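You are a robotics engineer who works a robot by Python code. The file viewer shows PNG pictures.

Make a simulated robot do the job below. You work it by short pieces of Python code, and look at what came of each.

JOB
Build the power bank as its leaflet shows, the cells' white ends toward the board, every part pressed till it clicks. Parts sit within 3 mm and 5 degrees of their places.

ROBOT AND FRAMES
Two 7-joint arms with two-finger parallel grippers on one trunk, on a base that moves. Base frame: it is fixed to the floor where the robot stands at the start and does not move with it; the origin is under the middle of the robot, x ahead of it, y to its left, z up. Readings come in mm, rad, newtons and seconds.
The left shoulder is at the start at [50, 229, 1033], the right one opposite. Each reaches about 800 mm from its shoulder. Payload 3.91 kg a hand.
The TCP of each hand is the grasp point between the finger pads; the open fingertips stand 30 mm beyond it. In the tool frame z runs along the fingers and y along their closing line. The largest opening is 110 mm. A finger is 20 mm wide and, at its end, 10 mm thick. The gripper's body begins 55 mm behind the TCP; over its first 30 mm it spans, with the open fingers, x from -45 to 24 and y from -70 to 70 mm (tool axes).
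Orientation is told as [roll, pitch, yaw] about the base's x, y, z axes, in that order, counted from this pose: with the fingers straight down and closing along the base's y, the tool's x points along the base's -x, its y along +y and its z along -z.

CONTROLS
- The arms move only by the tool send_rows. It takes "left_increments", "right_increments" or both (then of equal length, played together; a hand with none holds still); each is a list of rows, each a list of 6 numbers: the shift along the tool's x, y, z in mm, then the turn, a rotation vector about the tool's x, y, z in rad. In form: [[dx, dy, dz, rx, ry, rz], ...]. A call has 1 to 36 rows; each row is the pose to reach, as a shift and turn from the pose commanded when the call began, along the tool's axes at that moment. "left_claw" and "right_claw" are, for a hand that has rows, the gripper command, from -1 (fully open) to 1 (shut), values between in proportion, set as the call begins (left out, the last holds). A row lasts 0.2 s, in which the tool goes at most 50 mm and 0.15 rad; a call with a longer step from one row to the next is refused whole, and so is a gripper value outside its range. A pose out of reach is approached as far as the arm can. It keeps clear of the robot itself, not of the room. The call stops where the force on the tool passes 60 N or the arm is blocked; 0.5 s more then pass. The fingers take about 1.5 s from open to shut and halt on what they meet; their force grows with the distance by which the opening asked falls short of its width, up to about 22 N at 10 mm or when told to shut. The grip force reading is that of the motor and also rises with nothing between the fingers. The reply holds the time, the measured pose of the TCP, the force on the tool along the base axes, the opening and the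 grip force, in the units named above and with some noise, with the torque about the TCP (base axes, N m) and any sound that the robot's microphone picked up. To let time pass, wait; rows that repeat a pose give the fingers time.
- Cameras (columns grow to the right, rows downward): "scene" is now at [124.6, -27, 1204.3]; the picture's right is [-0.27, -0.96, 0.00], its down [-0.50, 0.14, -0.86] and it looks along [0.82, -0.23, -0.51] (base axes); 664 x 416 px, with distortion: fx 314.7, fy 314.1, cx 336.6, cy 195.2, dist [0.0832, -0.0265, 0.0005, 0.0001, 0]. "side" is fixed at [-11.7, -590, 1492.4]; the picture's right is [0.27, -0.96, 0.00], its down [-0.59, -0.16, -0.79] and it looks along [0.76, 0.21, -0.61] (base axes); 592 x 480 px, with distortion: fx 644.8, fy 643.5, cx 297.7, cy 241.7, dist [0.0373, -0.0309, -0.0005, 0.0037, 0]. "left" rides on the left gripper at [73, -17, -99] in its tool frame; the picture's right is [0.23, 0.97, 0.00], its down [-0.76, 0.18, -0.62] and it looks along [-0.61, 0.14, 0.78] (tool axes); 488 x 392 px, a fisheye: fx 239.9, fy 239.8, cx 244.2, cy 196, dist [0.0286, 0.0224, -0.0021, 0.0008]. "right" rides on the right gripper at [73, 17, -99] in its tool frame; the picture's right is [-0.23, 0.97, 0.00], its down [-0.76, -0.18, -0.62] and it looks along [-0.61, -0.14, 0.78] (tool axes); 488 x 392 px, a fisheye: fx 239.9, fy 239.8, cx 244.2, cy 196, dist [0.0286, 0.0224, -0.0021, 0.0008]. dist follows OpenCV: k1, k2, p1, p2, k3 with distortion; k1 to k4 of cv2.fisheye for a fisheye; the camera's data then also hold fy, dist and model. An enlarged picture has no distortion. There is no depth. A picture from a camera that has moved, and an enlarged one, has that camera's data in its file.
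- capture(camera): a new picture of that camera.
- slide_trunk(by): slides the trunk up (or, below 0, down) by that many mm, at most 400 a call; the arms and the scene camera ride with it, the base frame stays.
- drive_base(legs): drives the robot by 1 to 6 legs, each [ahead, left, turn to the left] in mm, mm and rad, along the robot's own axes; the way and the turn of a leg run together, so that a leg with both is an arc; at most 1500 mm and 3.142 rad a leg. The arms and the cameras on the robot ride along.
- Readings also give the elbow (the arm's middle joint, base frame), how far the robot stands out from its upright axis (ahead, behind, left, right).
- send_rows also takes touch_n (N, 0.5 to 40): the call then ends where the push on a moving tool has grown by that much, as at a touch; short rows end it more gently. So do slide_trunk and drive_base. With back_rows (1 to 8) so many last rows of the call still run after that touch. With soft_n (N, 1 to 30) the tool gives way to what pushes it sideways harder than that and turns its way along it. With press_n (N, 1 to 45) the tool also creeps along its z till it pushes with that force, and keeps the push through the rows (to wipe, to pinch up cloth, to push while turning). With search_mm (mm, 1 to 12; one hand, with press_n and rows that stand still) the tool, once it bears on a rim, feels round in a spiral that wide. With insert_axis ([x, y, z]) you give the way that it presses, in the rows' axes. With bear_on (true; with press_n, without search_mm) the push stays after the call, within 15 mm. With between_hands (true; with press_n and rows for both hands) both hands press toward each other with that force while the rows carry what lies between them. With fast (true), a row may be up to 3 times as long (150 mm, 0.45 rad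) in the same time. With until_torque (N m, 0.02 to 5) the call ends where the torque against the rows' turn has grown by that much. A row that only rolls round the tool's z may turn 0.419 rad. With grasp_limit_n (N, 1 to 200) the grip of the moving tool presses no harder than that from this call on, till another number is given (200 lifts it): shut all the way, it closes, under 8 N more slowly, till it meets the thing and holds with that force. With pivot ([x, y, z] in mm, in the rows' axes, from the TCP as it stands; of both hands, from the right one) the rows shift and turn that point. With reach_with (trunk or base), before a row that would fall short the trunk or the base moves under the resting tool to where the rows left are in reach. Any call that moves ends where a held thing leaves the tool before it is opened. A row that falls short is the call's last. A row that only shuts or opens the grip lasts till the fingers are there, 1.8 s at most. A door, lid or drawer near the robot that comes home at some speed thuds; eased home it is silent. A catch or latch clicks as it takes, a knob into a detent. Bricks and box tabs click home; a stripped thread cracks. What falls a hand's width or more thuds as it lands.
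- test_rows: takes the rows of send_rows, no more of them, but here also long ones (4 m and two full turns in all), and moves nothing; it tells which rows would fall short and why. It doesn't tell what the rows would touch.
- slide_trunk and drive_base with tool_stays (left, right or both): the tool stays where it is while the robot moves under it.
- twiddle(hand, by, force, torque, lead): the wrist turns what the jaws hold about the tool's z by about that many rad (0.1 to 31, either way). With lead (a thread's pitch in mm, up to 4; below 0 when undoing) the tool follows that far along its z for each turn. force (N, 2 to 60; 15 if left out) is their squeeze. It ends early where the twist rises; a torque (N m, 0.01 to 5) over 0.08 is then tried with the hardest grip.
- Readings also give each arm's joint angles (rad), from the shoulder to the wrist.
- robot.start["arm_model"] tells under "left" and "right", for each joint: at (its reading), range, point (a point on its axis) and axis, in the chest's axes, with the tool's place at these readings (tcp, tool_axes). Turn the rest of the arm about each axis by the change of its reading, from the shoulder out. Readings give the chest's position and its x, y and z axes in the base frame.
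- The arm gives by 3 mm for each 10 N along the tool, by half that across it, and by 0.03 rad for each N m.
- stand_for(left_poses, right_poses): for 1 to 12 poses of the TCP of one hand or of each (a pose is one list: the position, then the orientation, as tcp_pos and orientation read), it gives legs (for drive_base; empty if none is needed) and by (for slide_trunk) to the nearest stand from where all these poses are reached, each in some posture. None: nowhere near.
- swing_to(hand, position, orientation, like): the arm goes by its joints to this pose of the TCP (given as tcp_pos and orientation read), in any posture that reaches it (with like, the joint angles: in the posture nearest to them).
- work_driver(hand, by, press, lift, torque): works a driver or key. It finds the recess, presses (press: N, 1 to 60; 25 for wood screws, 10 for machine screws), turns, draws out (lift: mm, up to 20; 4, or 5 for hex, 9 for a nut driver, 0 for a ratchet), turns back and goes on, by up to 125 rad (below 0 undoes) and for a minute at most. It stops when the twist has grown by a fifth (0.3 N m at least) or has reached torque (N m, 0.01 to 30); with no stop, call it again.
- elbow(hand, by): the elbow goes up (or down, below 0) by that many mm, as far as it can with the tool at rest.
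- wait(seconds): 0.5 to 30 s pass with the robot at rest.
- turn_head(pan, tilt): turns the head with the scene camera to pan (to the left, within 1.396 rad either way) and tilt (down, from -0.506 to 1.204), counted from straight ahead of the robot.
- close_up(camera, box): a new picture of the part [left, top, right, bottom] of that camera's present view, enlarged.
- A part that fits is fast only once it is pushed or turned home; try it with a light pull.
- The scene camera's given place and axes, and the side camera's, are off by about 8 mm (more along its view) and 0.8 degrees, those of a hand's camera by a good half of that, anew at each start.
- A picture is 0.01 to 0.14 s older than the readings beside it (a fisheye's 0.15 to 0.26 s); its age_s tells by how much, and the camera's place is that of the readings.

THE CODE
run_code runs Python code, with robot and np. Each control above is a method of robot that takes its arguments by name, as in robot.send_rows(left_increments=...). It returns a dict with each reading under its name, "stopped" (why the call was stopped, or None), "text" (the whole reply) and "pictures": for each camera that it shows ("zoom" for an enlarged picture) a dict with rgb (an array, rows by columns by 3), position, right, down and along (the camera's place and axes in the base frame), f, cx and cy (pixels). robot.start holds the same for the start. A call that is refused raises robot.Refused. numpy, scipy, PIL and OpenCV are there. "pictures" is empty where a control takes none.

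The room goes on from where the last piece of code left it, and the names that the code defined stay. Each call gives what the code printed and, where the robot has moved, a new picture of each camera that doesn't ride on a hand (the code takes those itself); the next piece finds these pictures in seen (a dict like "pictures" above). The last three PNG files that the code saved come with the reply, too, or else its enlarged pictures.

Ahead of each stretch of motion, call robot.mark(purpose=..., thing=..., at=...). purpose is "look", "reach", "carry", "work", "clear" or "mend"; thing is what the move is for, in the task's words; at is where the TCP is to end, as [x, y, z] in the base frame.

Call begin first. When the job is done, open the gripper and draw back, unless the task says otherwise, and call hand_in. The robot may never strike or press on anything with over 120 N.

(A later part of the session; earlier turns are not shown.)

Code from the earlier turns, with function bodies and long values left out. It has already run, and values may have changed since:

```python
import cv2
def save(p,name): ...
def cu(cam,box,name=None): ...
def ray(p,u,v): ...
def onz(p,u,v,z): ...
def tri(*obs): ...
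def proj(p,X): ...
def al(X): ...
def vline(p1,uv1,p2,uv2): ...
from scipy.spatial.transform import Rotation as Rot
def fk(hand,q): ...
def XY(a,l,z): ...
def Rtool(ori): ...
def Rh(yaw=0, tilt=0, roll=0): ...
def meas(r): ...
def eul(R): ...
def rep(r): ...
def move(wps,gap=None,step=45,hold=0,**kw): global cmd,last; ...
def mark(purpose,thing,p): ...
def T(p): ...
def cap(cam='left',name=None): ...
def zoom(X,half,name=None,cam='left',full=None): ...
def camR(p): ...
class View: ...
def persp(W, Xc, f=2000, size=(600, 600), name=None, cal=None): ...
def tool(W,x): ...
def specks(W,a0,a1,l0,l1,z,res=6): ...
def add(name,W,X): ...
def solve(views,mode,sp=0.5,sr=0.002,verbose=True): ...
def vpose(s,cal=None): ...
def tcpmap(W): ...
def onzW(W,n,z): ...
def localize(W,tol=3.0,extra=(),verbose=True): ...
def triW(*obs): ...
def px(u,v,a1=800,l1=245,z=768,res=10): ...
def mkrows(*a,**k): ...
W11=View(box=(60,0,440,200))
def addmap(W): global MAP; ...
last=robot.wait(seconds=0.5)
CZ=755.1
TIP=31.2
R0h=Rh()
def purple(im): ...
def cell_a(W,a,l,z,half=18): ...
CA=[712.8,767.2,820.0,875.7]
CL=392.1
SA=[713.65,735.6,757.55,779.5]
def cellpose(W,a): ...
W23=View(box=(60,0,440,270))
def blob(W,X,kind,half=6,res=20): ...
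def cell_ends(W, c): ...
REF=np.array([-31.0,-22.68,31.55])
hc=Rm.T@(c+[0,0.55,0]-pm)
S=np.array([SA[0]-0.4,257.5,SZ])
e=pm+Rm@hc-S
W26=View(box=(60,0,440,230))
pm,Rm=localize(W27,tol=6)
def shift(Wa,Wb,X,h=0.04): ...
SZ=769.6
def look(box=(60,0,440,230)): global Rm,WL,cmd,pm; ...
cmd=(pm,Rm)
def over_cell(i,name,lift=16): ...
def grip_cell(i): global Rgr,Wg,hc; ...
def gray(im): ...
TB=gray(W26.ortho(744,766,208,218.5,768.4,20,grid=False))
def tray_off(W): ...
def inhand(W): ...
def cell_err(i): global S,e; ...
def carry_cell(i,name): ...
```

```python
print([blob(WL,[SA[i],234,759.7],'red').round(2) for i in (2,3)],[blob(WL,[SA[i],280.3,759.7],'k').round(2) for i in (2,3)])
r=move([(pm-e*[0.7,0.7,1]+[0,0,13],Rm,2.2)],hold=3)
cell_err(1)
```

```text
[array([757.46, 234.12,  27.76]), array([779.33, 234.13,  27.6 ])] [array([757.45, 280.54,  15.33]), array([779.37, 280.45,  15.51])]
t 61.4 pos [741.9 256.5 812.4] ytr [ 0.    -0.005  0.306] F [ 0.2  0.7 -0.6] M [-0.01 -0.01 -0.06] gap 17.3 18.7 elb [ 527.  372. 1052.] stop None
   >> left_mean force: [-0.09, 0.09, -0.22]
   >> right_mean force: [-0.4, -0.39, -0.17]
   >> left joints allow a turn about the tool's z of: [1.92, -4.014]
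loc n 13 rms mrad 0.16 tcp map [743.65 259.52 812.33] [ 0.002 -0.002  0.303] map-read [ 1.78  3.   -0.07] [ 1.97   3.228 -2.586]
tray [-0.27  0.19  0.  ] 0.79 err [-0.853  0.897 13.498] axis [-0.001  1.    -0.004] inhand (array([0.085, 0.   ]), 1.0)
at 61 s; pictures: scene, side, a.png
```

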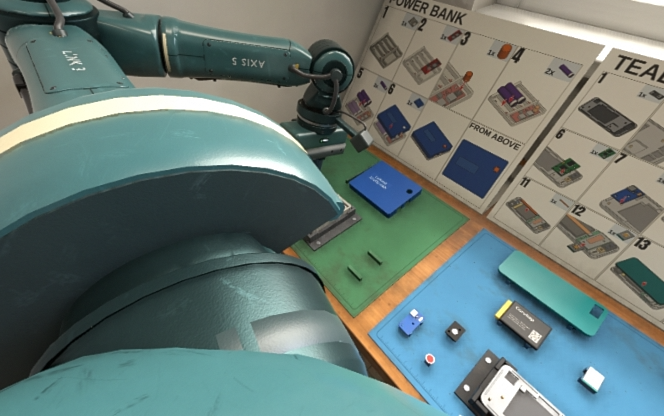

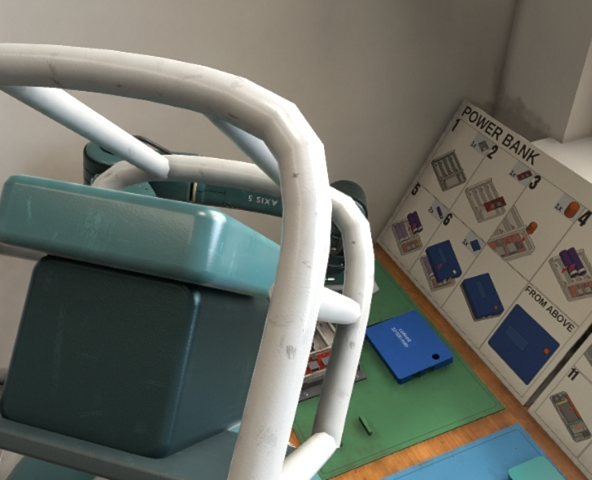

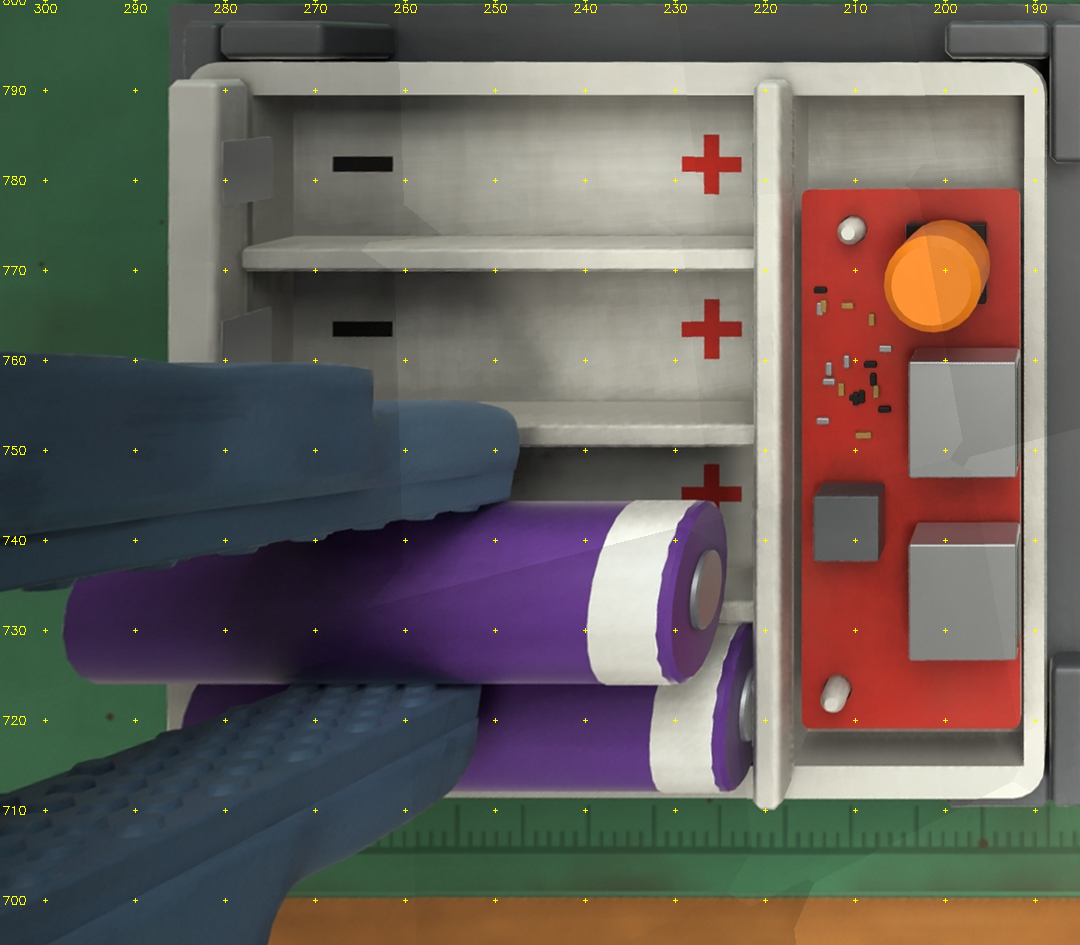

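```python
r=move([(pm+[-e[0]*0.7,-e[1]-0.15,-0.6],Rm,2),(pm+[-e[0]*0.7,-e[1]-0.15,-e[2]+8],Rm,1.6)],hold=3,touch_n=4)
cell_err(1)
```

```text
t 63.2 pos [743.5 255.5 805.5] ytr [ 0.    -0.005  0.306] F [-0.2 -0.5 -1.2] M [-0.03 -0.    0.  ] gap 17.3 18.1 elb [ 530.  374. 1049.] stop None
   >> left_mean force: [-0.24, 0.01, -0.53]
   >> right_mean force: [-0.11, 0.2, -0.16]
   >> left joints allow a turn about the tool's z of: [1.92, -4.014]
loc n 15 rms mrad 0.15 tcp map [744.99 258.55 806.34] [ 0.002 -0.001  0.303] map-read [1.46 3.01 0.84] [ 2.276  3.52  -2.587]
tray [-0.27  0.19  0.  ] 0.76 err [ 0.49  -0.063  7.512] axis [-0.001  1.    -0.004] inhand (array([0.085, 0.   ]), 1.0)
at 63 s; pictures: scene, side, a.png
```

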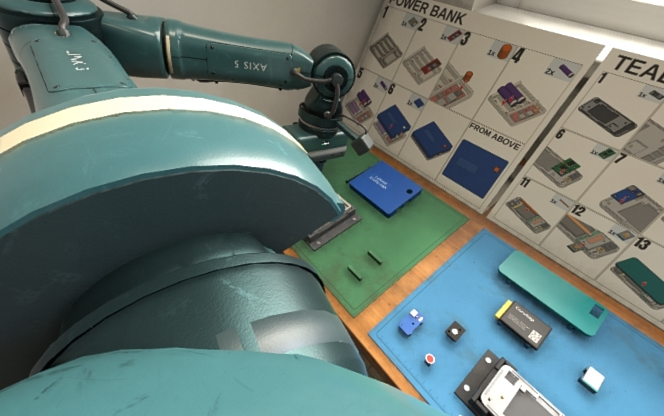

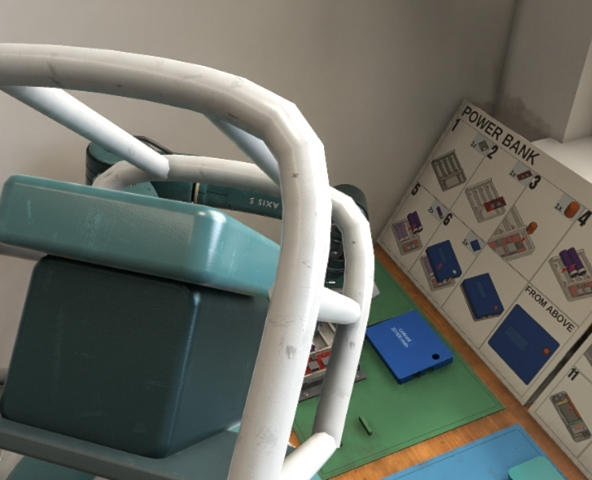

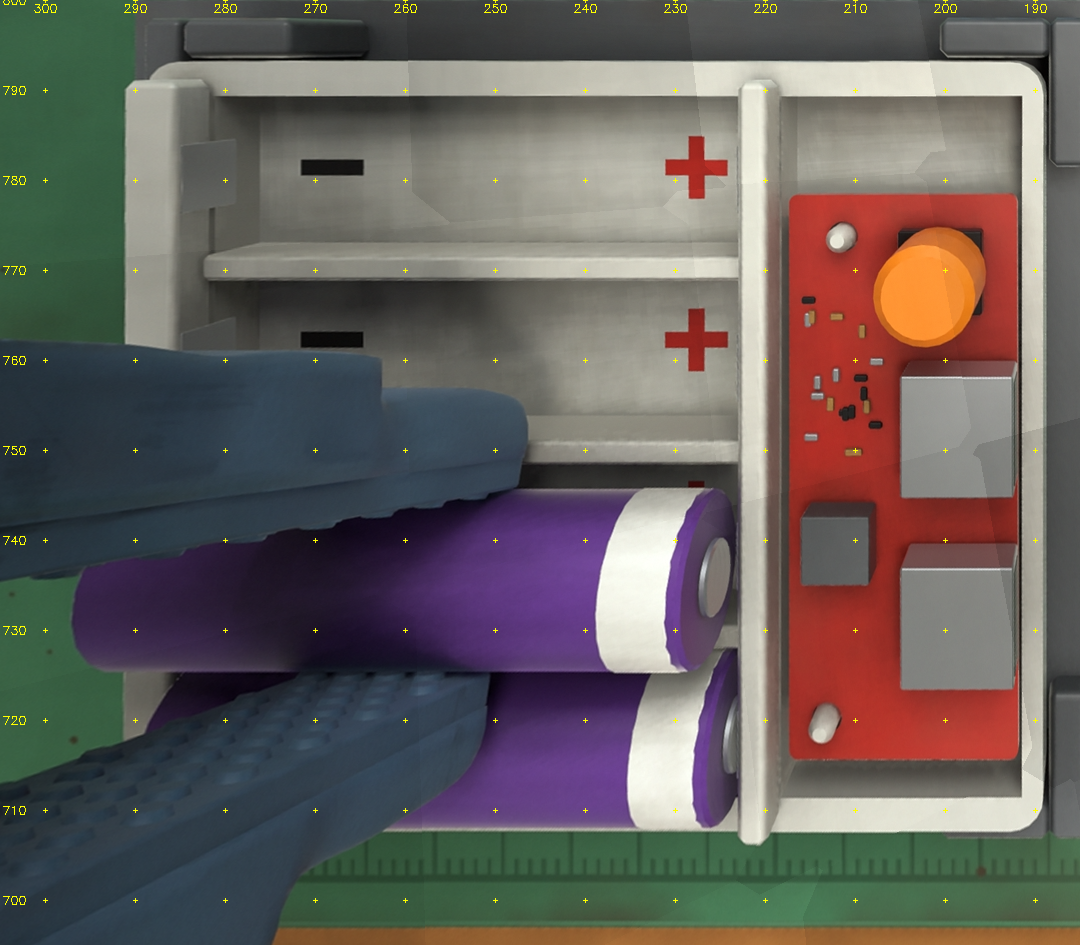

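```python
r=move([(pm+[-0.2,0,-e[2]+2.6],Rm,1.3)],touch_n=3)
if r['stopped']: cell_err(1)
r=move([cmd],gap=24,hold=2)
W=look();print(pm+Rm@hc-S,cell_ends(W,S)-REF,cell_a(W,S[0],242,SZ,11))
W.ortho(695,800,185,305,SZ,9,name='a.png');
```

```text
t 64.5 pos [743.7 255.6 804.6] ytr [ 0.    -0.003  0.306] F [-0.6 -0.6 -0.3] M [-0.01 -0.    0.01] gap 17.3 18.4 elb [ 533.  376. 1050.] stop stopped in row 4 (left hand): the force on the tool changed by as much as was asked; the commanded pose now lies on the row's line, as far along as the tool got
   >> left joints allow a turn about the tool's z of: [1.92, -4.014]
   >> stopped in row 4 (left hand): the force on the tool changed by as much as was asked; the commanded pose now lies on the row's line, as far along as the tool got
loc n 15 rms mrad 0.18 tcp map [745.43 257.98 804.59] [ 0.003 -0.001  0.304] map-read [ 1.76  2.42 -0.01] [ 2.308  2.058 -2.175]
tray [ 0.08 -0.36  0.  ] 0.74 err [ 0.568 -0.068  5.762] axis [-0.001  1.    -0.003] inhand (array([0.085, 0.   ]), 1.0)
t 65.5 pos [743.7 255.6 804.6] ytr [ 0.    -0.003  0.306] F [-0.1 -0.1 -0.8] M [-0.    0.01 -0.01] gap 24.2 0.0 elb [ 533.  376. 1050.] stop None
   >> left_mean force: [0.12, 0.08, -0.07]
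   >> right_mean force: [-0.13, -0.21, -0.04]
   >> left joints allow a turn about the tool's z of: [1.92, -4.014]
loc n 14 rms mrad 0.14 tcp map [745.42 257.99 804.61] [ 0.003 -0.001  0.304] map-read [1.75 2.43 0.01] [ 2.311  2.031 -2.371]
[ 0.565 -0.063  5.777] [2.05 2.63 5.  ] (np.float64(735.355), np.float64(21.25))
at 65 s; pictures: scene, side, a.png
```

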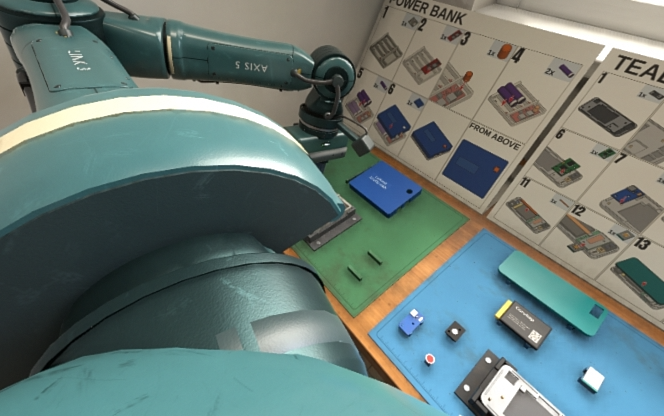

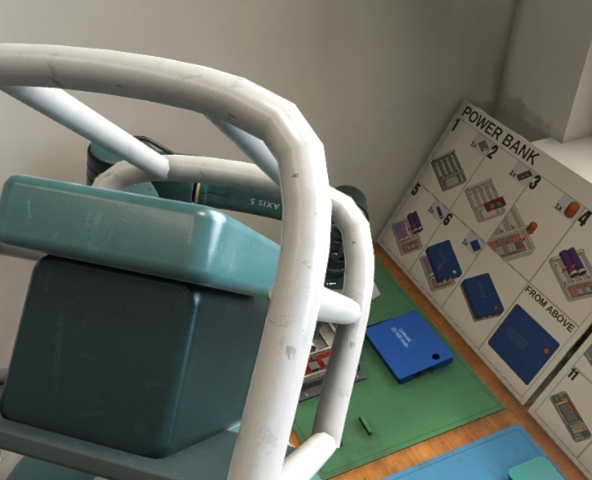

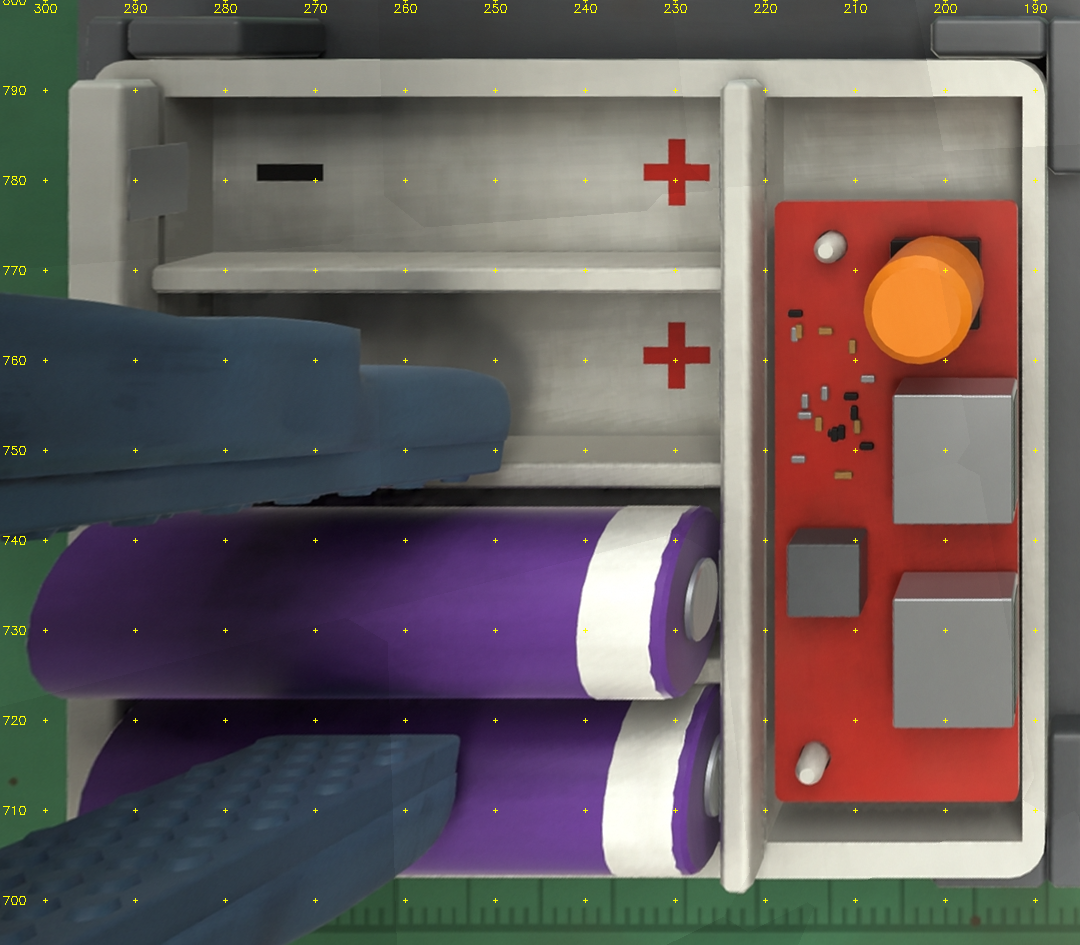

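```python
def press_cell(i,name,h0=5.8):
    top=S+[0,0,8.95];Rp=Rh()
    mark('work',name,top-Rp@[0,0,TIP])
    move([(top+[0,0,h0+3.5]-Rp@[0,0,TIP],Rp,5)])
    move([cmd],gap=0,grasp_limit_n=18)
    r=move([(top+[0,0,h0+1]-Rp@[0,0,TIP],Rp,3),(top+[0,0,-5.5]-Rp@[0,0,TIP],Rp,1.3)],touch_n=13)
    W=look();print('tip',pm+Rm@[0,0,TIP]-top,tray_off(W),cell_ends(W,S)-REF)
    W.ortho(695,800,185,305,SZ,9,name='a.png')
press_cell(1,'second cell')
```

```text
t 66.7 pos [733.9 252.9 819.7] ytr [-0.003  0.003 -0.001] F [-0.4 -0.2  0.6] M [-0.01  0.03  0.02] gap 24.2 0.0 elb [ 462.  369. 1066.] stop None
   >> left joints allow a turn about the tool's z of: [1.745, -4.014]
t 67.6 pos [733.9 252.8 819.9] ytr [-0.003  0.003 -0.003] F [ 0.8 -0.5  0.8] M [-0.    0.03  0.  ] gap 0.4 0.1 elb [ 462.  369. 1066.] stop None
   >> left_mean force: [-0.08, 0.09, 0.02]
   >> right_mean force: [0.25, 0.02, 0.08]
   >> left joints allow a turn about the tool's z of: [1.745, -4.014]
t 70.1 pos [732.8 254.9 806.9] ytr [-0.004  0.004 -0.004] F [-1.8 -0.3 13.4] M [ 0.02  0.04 -0.01] gap 0.4 0.1 elb [ 461.  368. 1067.] stop None
   >> left joints allow a turn about the tool's z of: [1.92, -4.014]
   >> heard: snap
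loc n 12 rms mrad 0.17 tcp map [734.48 256.34 808.66] [ 0.001  0.005 -0.007] map-read [1.69 1.47 1.76] [ 5.009  1.236 -2.933]
tip [-0.979 -0.283 -1.089] (array([ 0.13, -0.31,  0.  ]), 0.85) [ 3.65 -0.37  8.45]
at 70 s; pictures: scene, side, a.png
```

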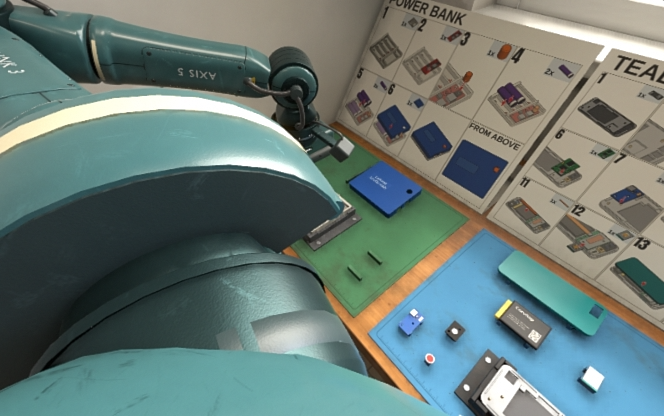

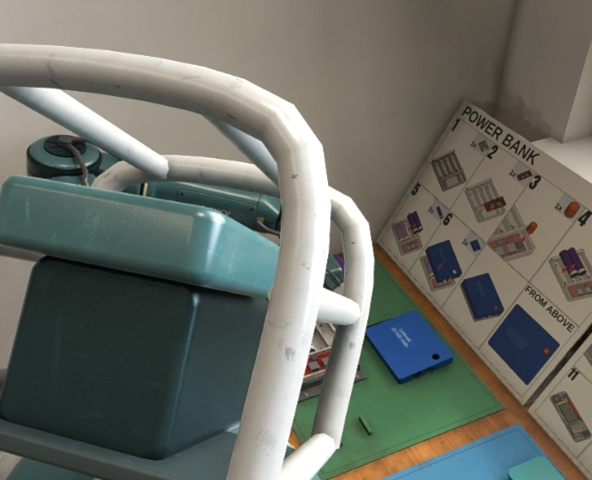

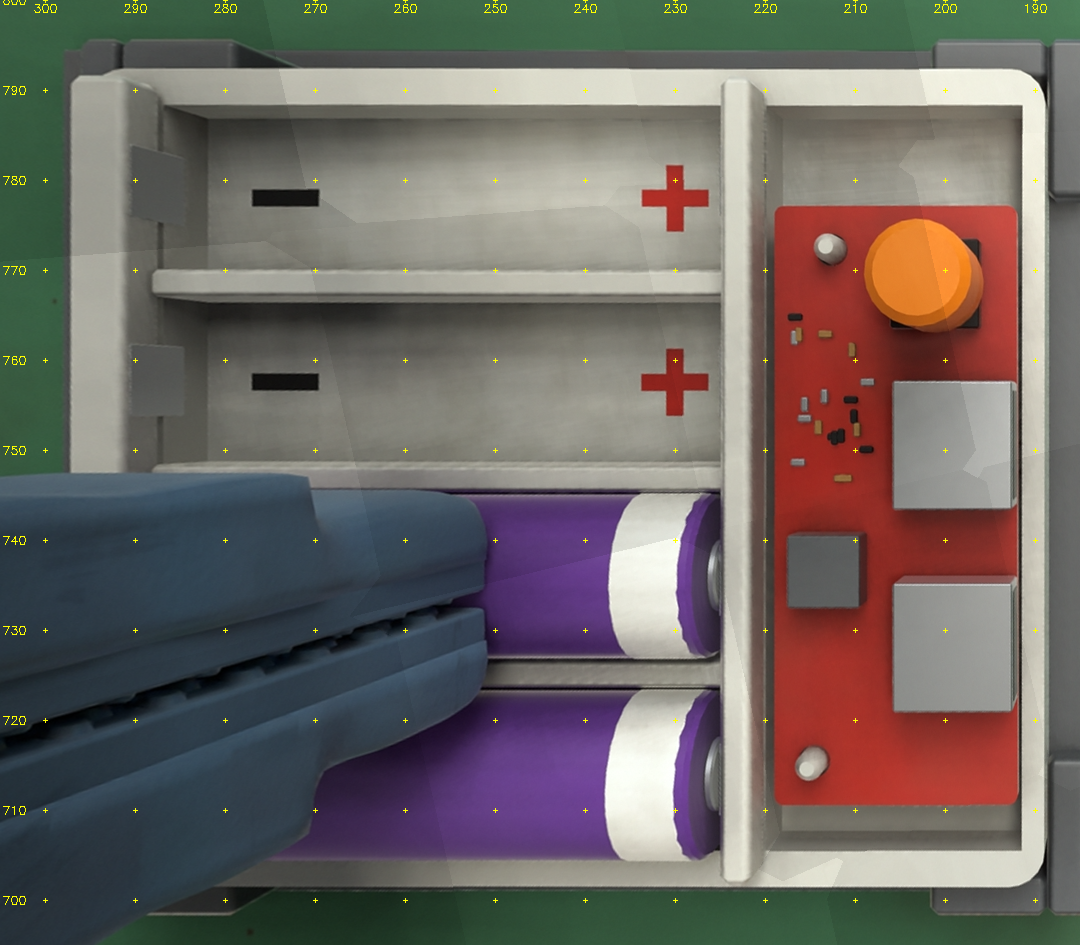

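```python
Wp2=WL
cmd=(pm-[0,0,4],Rm)
mark('clear','second cell',pm+[6,10,14])
r=move([(pm+[0,0,4],Rm,10)])
r=move([(pm+[14,22,15],Rm,16)],gap=30,hold=2)
W=look();print(tray_off(W))
for i in (0,1): print(cell_ends(W,np.array([SA[i],256.84,768.7]))-REF)
W.ortho(695,800,185,305,777.6,9,name='a.png');
```

```text
t 70.7 pos [734.  253.4 811.3] ytr [-0.002  0.003  0.   ] F [-0.8 -0.8 -0.3] M [ 0.01  0.02 -0.02] gap 0.4 0.0 elb [ 468.  370. 1069.] stop None
   >> left joints allow a turn about the tool's z of: [1.745, -4.014]
t 71.6 pos [747.6 277.5 823.2] ytr [-0.002  0.001 -0.002] F [-0.6  0.1  0. ] M [ 0.01  0.02 -0.04] gap 30.5 0.1 elb [ 465.  370. 1062.] stop None
   >> left_mean force: [0.24, 0.01, 0.05]
   >> right_mean force: [0.56, 0.33, 0.09]
   >> left joints allow a turn about the tool's z of: [1.745, -4.189]
loc n 18 rms mrad 0.4 tcp map [749.25 279.63 823.41] [ 0.001  0.002 -0.004] map-read [1.65 2.13 0.21] [ 2.77   1.014 -1.509]
(array([ 0.08, -0.36,  0.  ]), 0.78)
[-0.05  0.23  8.45]
[1.65 0.08 0.3 ]
at 72 s; pictures: scene, side, a.png
```

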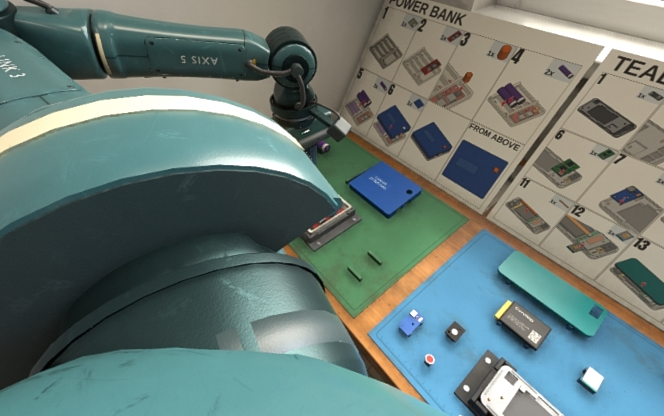

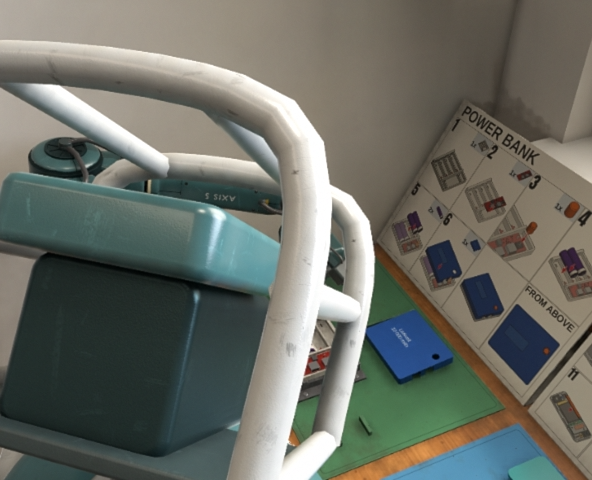

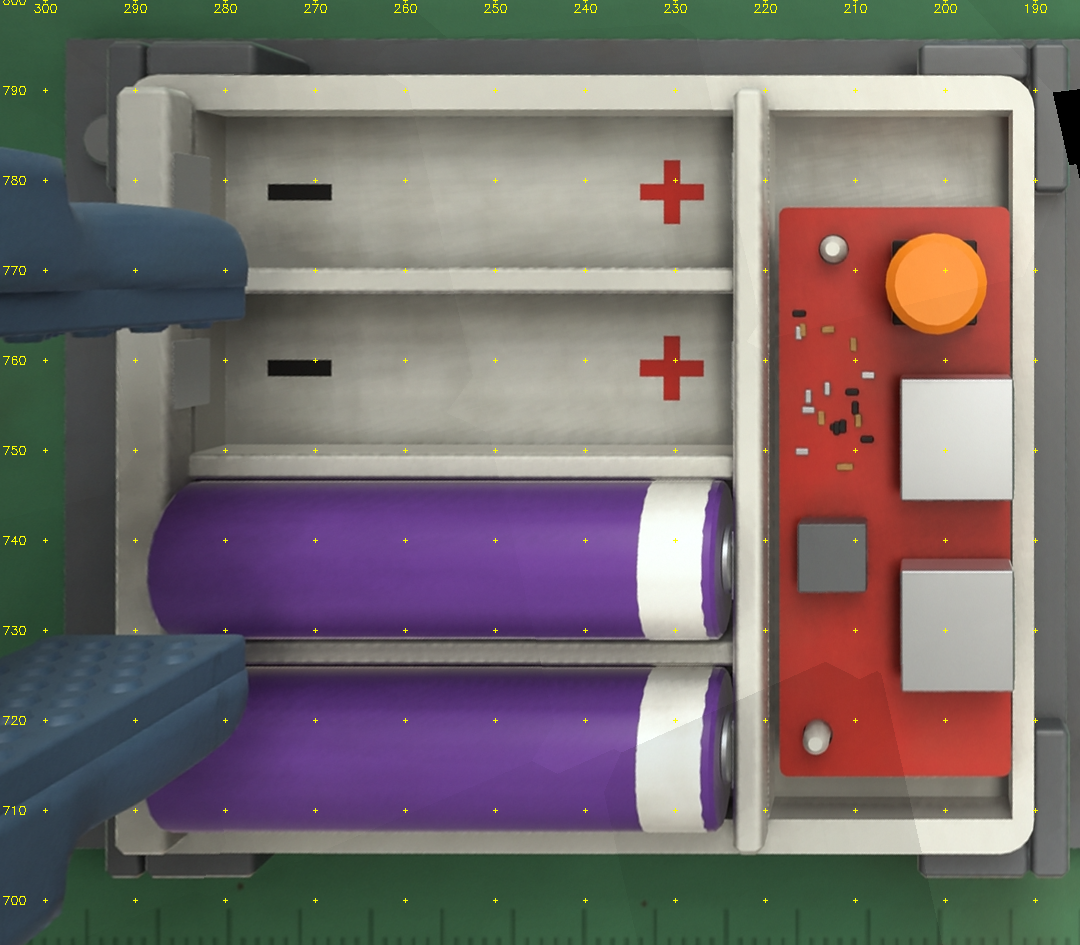

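```python
W30=WL
def over_cell(i,name,lift=0):
    pc=np.array([CA[i],CL,CZ-0.6+TIP]);p0,R0_=cmd
    mark('reach',name,pc)
    mid=p0+(pc-p0)*0.2;mid[2]=826;mid2=p0+(pc-p0)*0.8;mid2[2]=822
    move(([(p0+[0,0,lift],R0_,16)] if lift else [])+[(mid,R0h,32),(mid2,R0h,45),(pc+[0,-2,22],R0h,34),(pc+[0,0,13],R0h,11)],gap=30,hold=3)
    look();print('err',pm-pc)
    e=pm+Rm@[0,0,TIP]-[CA[i],CL,CZ-0.8]
    move([(pm-e*[0.7,0.7,1],Rm,7)],gap=26,hold=3)
    W=look();print('tip',pm+Rm@[0,0,TIP]-[CA[i],CL,CZ],cell_ends(W,[CA[i],CL,CZ])-REF)
    W.ortho(CA[i]-30,CA[i]+30,345,440,CZ,10,name='a.png')
over_cell(2,'third cell')
```

```text
t 73.3 pos [821.6 389.  797.7] ytr [-0.003 -0.002  0.005] F [-1.7 -0.2 -0.3] M [ 0.01 -0.02 -0.03] gap 30.5 0.1 elb [ 527.  377. 1048.] stop None
   >> left_mean force: [0.4, -0.17, -0.18]
   >> right_mean force: [-0.03, 0.01, -0.05]
   >> left joints allow a turn about the tool's z of: [1.396, -4.538]
loc n 19 rms mrad 0.33 tcp map [820.1  389.59 797.69] [-0.001 -0.003  0.003] map-read [-1.54  0.61 -0.01] [ 1.68  -1.248 -1.619]
err [ 0.098 -2.511 11.99 ]
t 74.4 pos [821.2 391.6 785.8] ytr [-0.003 -0.002  0.005] F [0.1 0.3 1.2] M [-0.02  0.    0.01] gap 25.4 0.0 elb [ 530.  376. 1048.] stop None
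   >> left_mean force: [-0.18, 0.0, -0.32]
   >> right_mean force: [-0.02, -0.23, -0.02]
   >> left joints allow a turn about the tool's z of: [1.396, -4.538]
loc n 16 rms mrad 0.27 tcp map [819.94 391.94 785.68] [-0.001 -0.002  0.003] map-read [-1.28  0.3  -0.12] [ 1.949  0.101 -1.872]
tip [-0.163 -0.222 -0.621] [-0.3  -0.37 -0.55]
at 74 s; pictures: scene, side, a.png
```

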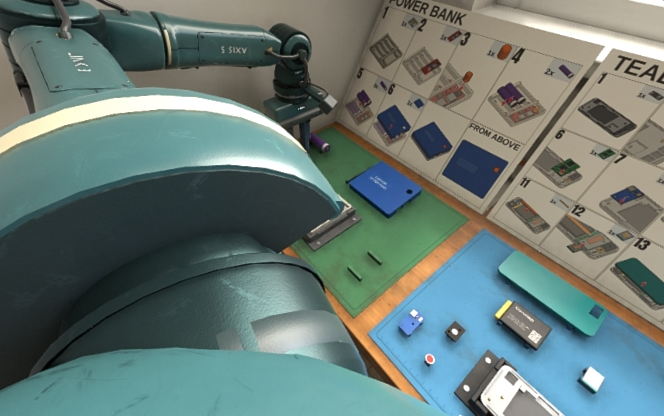

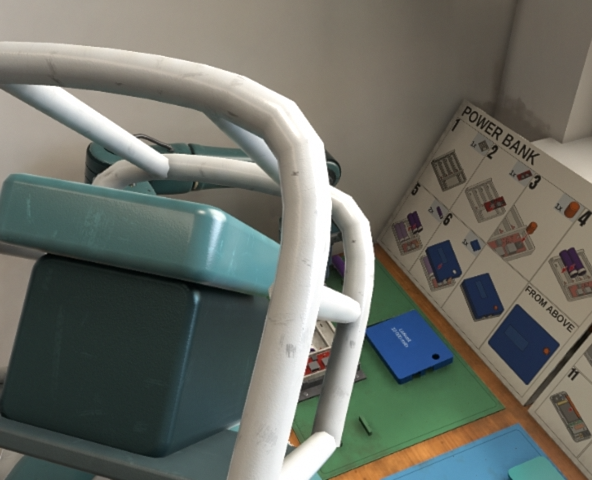

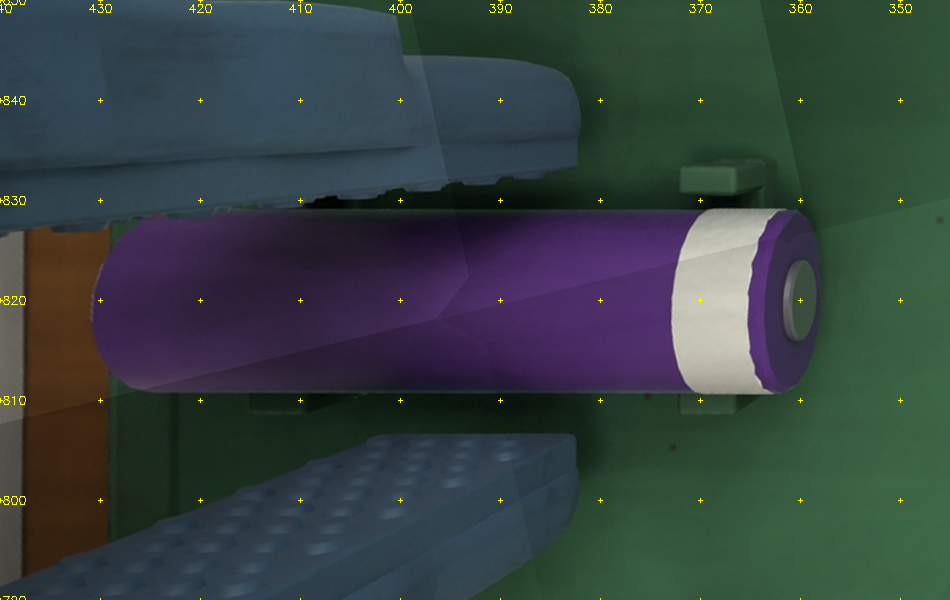

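```python
def grip_cell(i):
    global hc,Wg,Rgr
    e=pm+Rm@[0,0,TIP]-[CA[i],CL,CZ-0.7]
    move([(pm-[0,0,e[2] if abs(e[2])>0.35 else 0],Rm)],gap=0,grasp_limit_n=18)
    Wg=look();ca=cellpose(Wg,CA[i]);d=cell_ends(Wg,[ca,CL,CZ])-REF
    print('tip',pm+Rm@[0,0,TIP]-[ca,CL,CZ],d)
    assert 16.8<last['left_finger_gap']<18.2 and np.ptp(d)<0.6
    hc=Rm.T@(np.array([ca,CL+d.mean(),CZ])-pm);Rgr=Rm.copy()
def carry_cell(i,name):
    Rg=Rot.from_euler('y',0.24).as_matrix()@Rgr
    S=np.array([SA[i]+0.1,256.8,SZ]);c0=pm+Rm@hc;Rmid=Rot.from_euler('y',0.08).as_matrix()@Rgr
    mark('carry',name,S+[0,0,5.8]-Rg@hc)
    S=S-[0.3,0.8,0]
    d=(S-c0)*[1,1,0];u=d/np.linalg.norm(d)
    cs=[(c0+[0,0,11],Rgr,11),(c0+u*8+[0,0,32],Rgr,25),(c0+u*38+[0,0,46],Rmid,35),(S-u*20+[0,0,32],Rg,38),(S-u*2+[0,0,27],Rg,20),(S+[0,0,14.5],Rg,6.5)]
    move([(c-R@hc,R,s) for c,R,s in cs],hold=3)
    cell_err(i)
grip_cell(2);carry_cell(2,'third cell')
```

```text
t 75.2 pos [821.4 391.7 785.9] ytr [-0.003 -0.002  0.003] F [-0.4 -0.8  0.4] M [0.03 0.01 0.  ] gap 17.3 15.8 elb [ 528.  375. 1048.] stop None
   >> left_mean force: [0.06, -0.6, -0.04]
   >> right_mean force: [0.13, -0.01, -0.08]
   >> left joints allow a turn about the tool's z of: [1.396, -4.538]
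loc n 16 rms mrad 0.29 tcp map [820.08 391.96 785.86] [-0.001 -0.002  0.002] map-read [-1.28  0.3  -0.04] [ 2.132  0.296 -0.659]
tip [ 0.105 -0.196 -0.437] [-0.25 -0.37 -0.55]
t 77.7 pos [763.2 255.5 813.8] ytr [-0.004 -0.002  0.241] F [ 0.1 -0.5  0.2] M [ 0.01  0.02 -0.04] gap 17.3 15.8 elb [ 538.  375. 1049.] stop None
   >> left_mean force: [0.19, 0.03, -0.44]
   >> right_mean force: [0.16, 0.19, 0.04]
   >> left joints allow a turn about the tool's z of: [1.745, -4.014]
loc n 14 rms mrad 0.17 tcp map [764.89 257.48 814.79] [-0.001 -0.001  0.238] map-read [1.67 1.97 0.99] [ 2.327  1.176 -2.529]
tray [ 0.03 -0.31  0.  ] 0.69 err [-0.057  0.431 15.325] axis [0.001 1.    0.001] inhand (array([0.086, 0.   ]), 1.0)
at 78 s; pictures: scene, side, a.png
```

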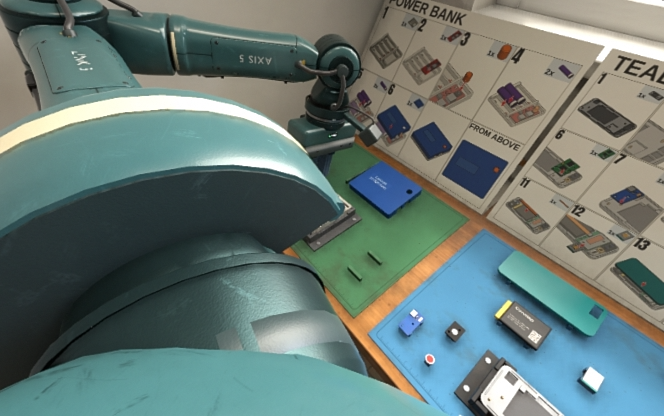

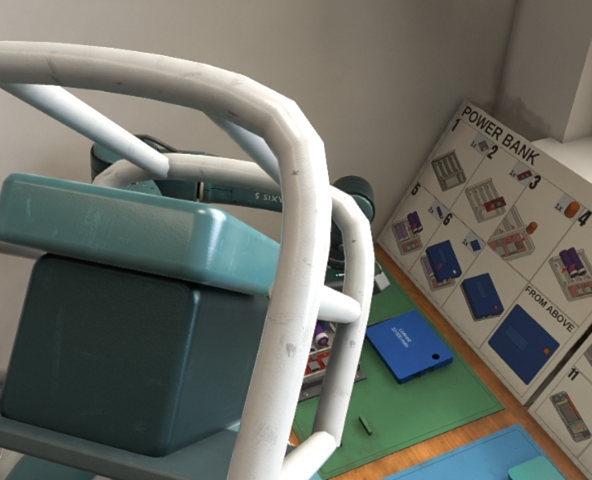

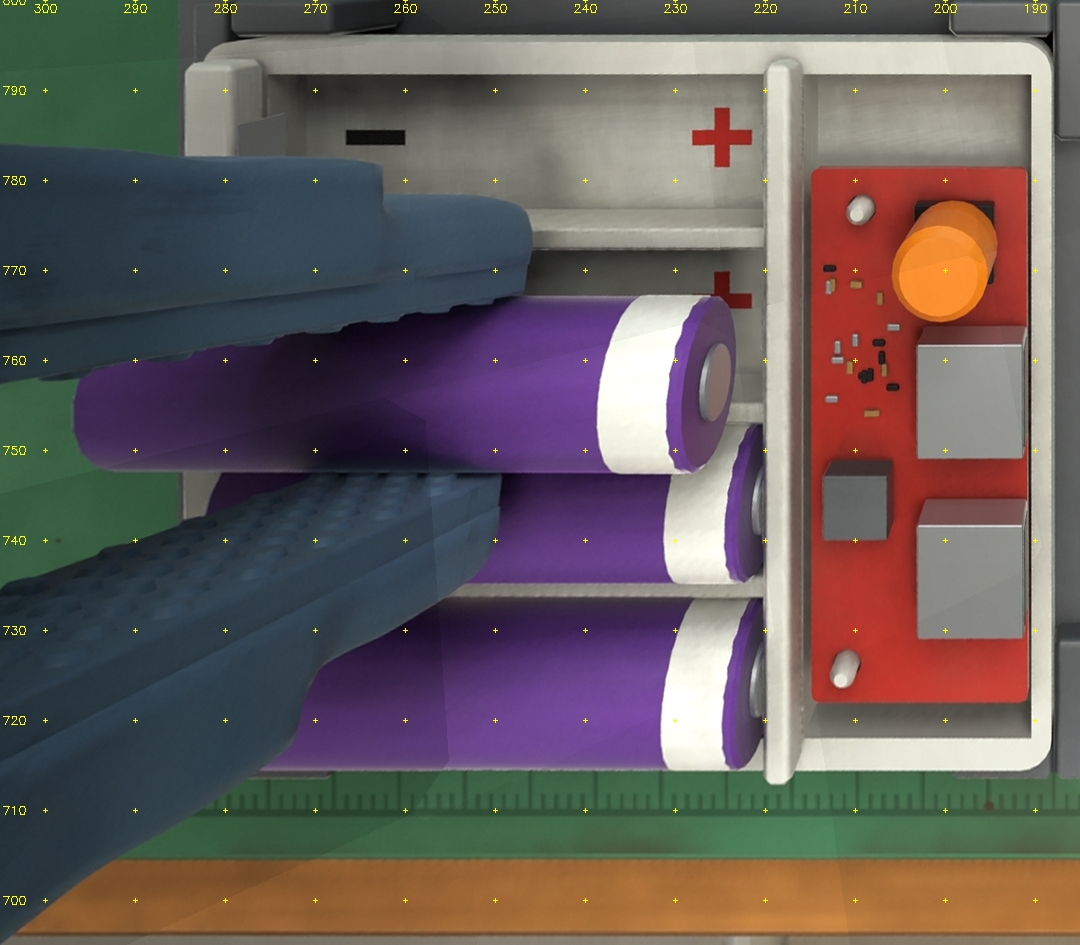

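```python
def lower_cell(i):
    r=move([(pm+[-e[0]*0.6,-e[1]-0.2,-1.8],Rm,2),(pm+[-e[0]*0.6,-e[1]-0.2,-e[2]+5.4],Rm,1.8)],hold=2,touch_n=3.5)
    cell_err(i)
lower_cell(2)
```

```text
t 79.8 pos [762.9 255.5 806.6] ytr [-0.007 -0.002  0.239] F [-0.5  0.2  1.1] M [0.03 0.   0.  ] gap 17.3 16.2 elb [ 541.  374. 1050.] stop stopped in row 8 (left hand): the force on the tool changed by as much as was asked; the commanded pose now lies on the row's line, as far along as the tool got
   >> left_mean force: [0.96, 0.56, 2.39]
   >> right_mean force: [-0.49, 0.2, -0.54]
   >> left joints allow a turn about the tool's z of: [1.92, -4.014]
   >> stopped in row 8 (left hand): the force on the tool changed by as much as was asked; the commanded pose now lies on the row's line, as far along as the tool got
loc n 10 rms mrad 0.15 tcp map [764.83 256.83 805.4 ] [-0.002 -0.     0.238] map-read [ 1.88  1.35 -1.2 ] [ 5.294  1.703 -0.756]
tray [-0.07 -0.31  0.  ] 0.68 err [-0.018 -0.202  5.929] axis [0.001 1.    0.002] inhand (array([0.086, 0.   ]), 1.0)
at 80 s; pictures: scene, side, a.png
```

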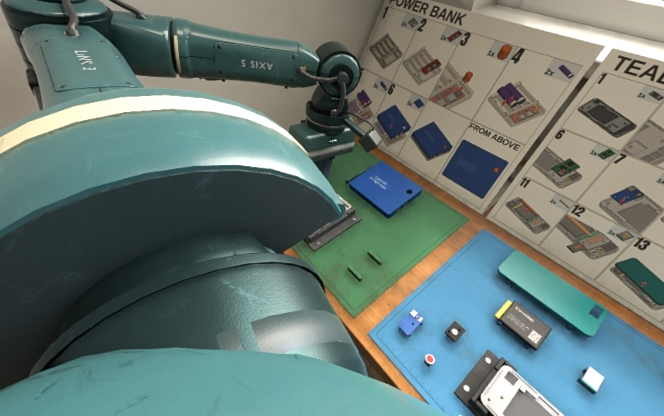

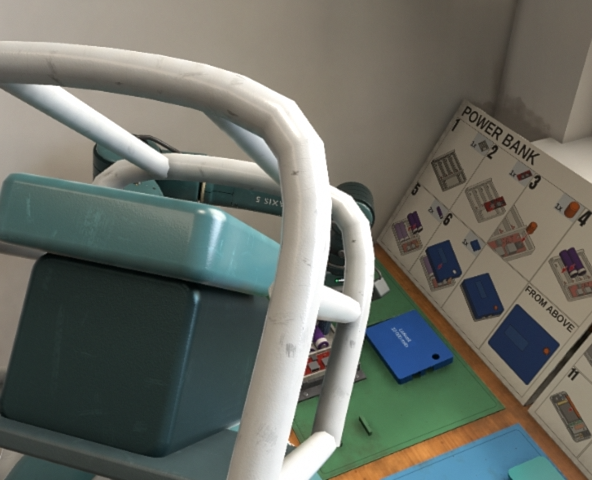

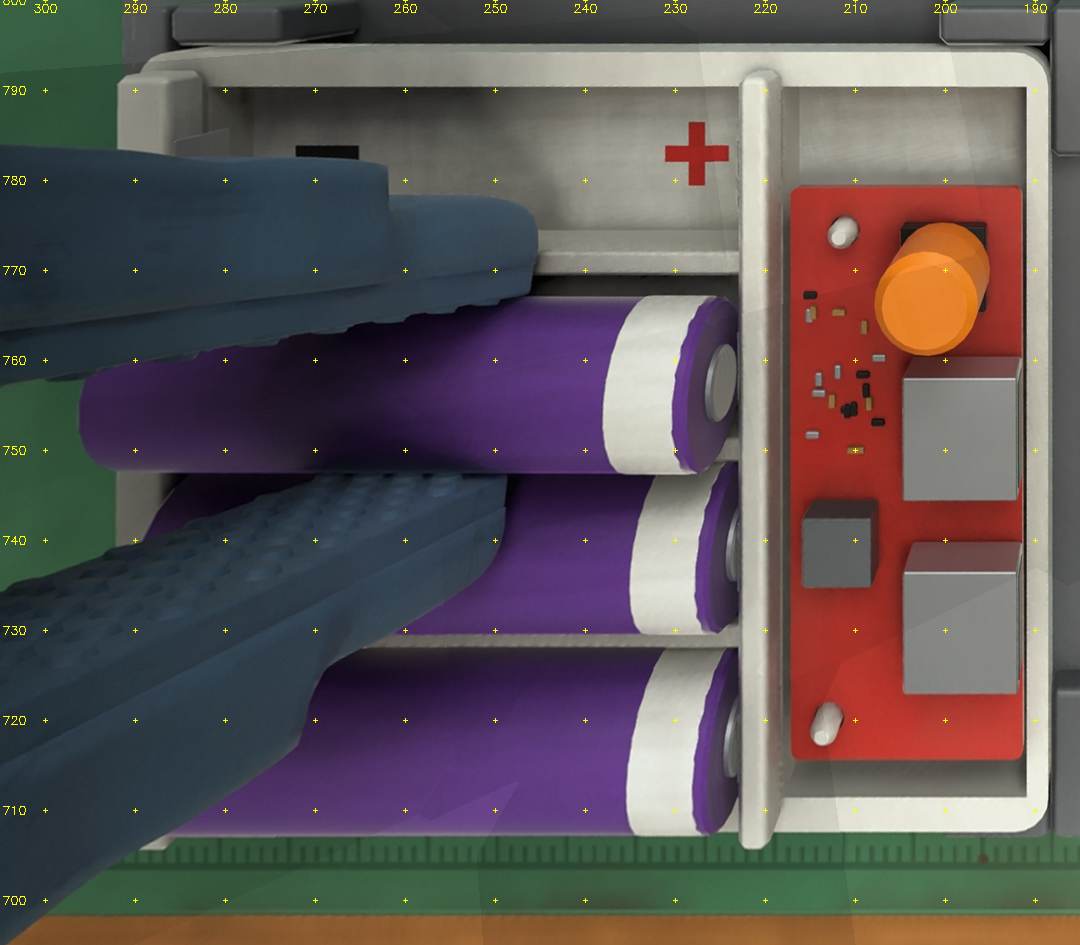

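```python
r=move([cmd],gap=24)
press_cell(2,'third cell')
```

```text
t 80.4 pos [762.9 255.5 806.6] ytr [-0.007 -0.002  0.239] F [-0.2  0.3 -0.1] M [-0.03 -0.02 -0.01] gap 24.3 0.0 elb [ 541.  374. 1050.] stop None
   >> left_mean force: [0.34, 0.02, 0.27]
   >> right_mean force: [0.06, -0.11, 0.4]
   >> left joints allow a turn about the tool's z of: [1.92, -4.014]
t 81.6 pos [756.5 254.9 819.6] ytr [-0.005  0.002  0.003] F [-0.   0.3 -0.3] M [ 0.01 -0.01  0.04] gap 24.3 0.0 elb [ 485.  370. 1066.] stop None
   >> left joints allow a turn about the tool's z of: [1.92, -4.014]
t 82.8 pos [756.7 254.9 819.6] ytr [-0.005  0.002  0.003] F [ 0.3 -0.5 -0.8] M [0.02 0.02 0.  ] gap 0.1 14.4 elb [ 485.  370. 1066.] stop None
   >> left_mean force: [0.09, -0.24, -0.06]
   >> right_mean force: [0.07, 0.38, -0.42]
   >> left joints allow a turn about the tool's z of: [1.92, -4.014]
t 85.2 pos [757.6 253.8 809. ] ytr [-0.006  0.003  0.002] F [-0.7  0.3 11.5] M [ 0.01  0.07 -0.02] gap 0.1 17.0 elb [ 492.  372. 1062.] stop None
   >> left joints allow a turn about the tool's z of: [1.92, -4.014]
   >> heard: snap
loc n 17 rms mrad 0.18 tcp map [757.6  256.57 808.99] [-0.001  0.005 -0.004] map-read [ 0.02  2.77 -0.01] [ 4.485  1.866 -5.793]
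tip [ 0.238 -0.121 -0.755] (array([-0.07, -0.31,  0.  ]), 0.71) [ 3.5  -0.42  8.45]
at 85 s; pictures: scene, side, a.png
```

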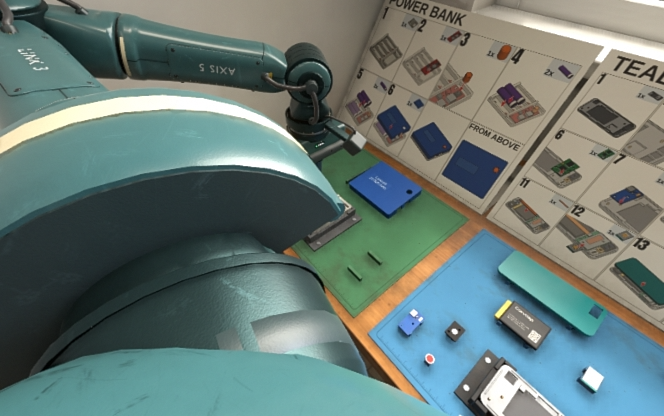

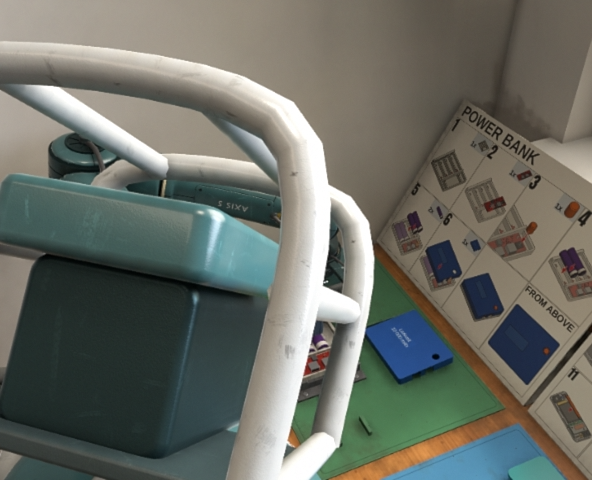

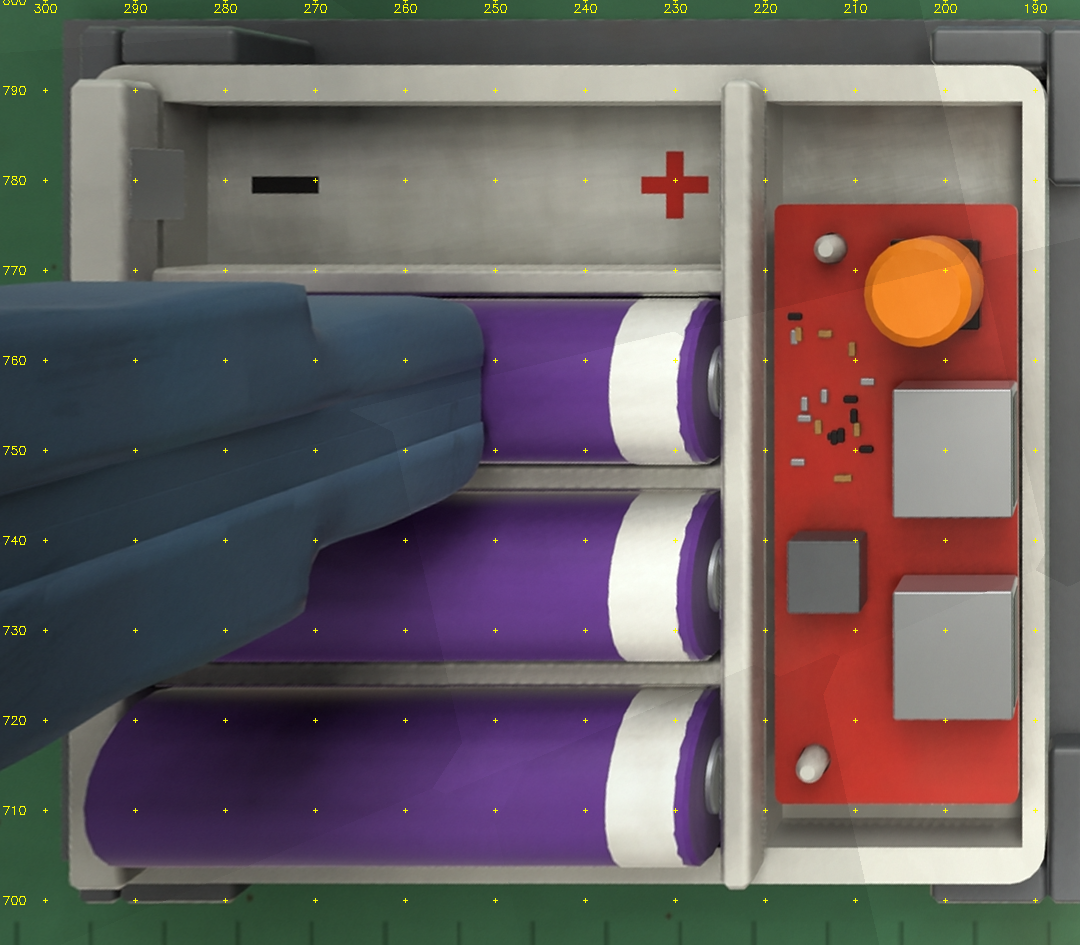

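```python
Wp3=WL
cmd=(pm-[0,0,3.8],Rm)
mark('clear','third cell',pm+[0,0,4])
r=move([(pm+[0,0,4],Rm,10)])
over_cell(3,'fourth cell')
```

```text
t 85.9 pos [756.5 254.3 812.2] ytr [-0.006  0.003  0.003] F [ 0.1 -0.3 -0.1] M [-0.    0.04  0.  ] gap 0.1 17.2 elb [ 490.  370. 1064.] stop None
   >> left joints allow a turn about the tool's z of: [1.92, -4.014]
t 88.1 pos [876.3 391.2 796. ] ytr [-0.006 -0.005  0.009] F [ 0.5 -0.  -0.3] M [-0.02 -0.02  0.03] gap 30.2 0.0 elb [ 578.  373. 1039.] stop None
   >> left_mean force: [-0.47, 0.06, -0.29]
   >> right_mean force: [-0.11, -0.03, 0.05]
   >> left joints allow a turn about the tool's z of: [1.396, -4.538]
loc n 16 rms mrad 0.36 tcp map [874.75 391.48 795.7 ] [-0.005 -0.003  0.007] map-read [-1.53  0.28 -0.3 ] [ 1.193  1.674 -2.266]
err [-0.948 -0.622 10.003]
t 89.2 pos [876.  392.2 786.7] ytr [ 0.    -0.006  0.009] F [0.4 0.5 0.3] M [-0.02  0.    0.01] gap 26.0 0.1 elb [ 584.  366. 1033.] stop None
   >> left_mean force: [0.22, -0.08, 0.1]
   >> right_mean force: [-0.5, -0.07, -0.09]
   >> left joints allow a turn about the tool's z of: [1.396, -4.538]
loc n 14 rms mrad 0.36 tcp map [875.44 392.96 785.99] [ 0.002 -0.002  0.007] map-read [-0.61  0.79 -0.71] [ 1.37   3.533 -2.397]
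tip [-0.469  0.782 -0.309] [-0.35 -0.52 -0.8 ]
at 89 s; pictures: scene, side, a.png
```

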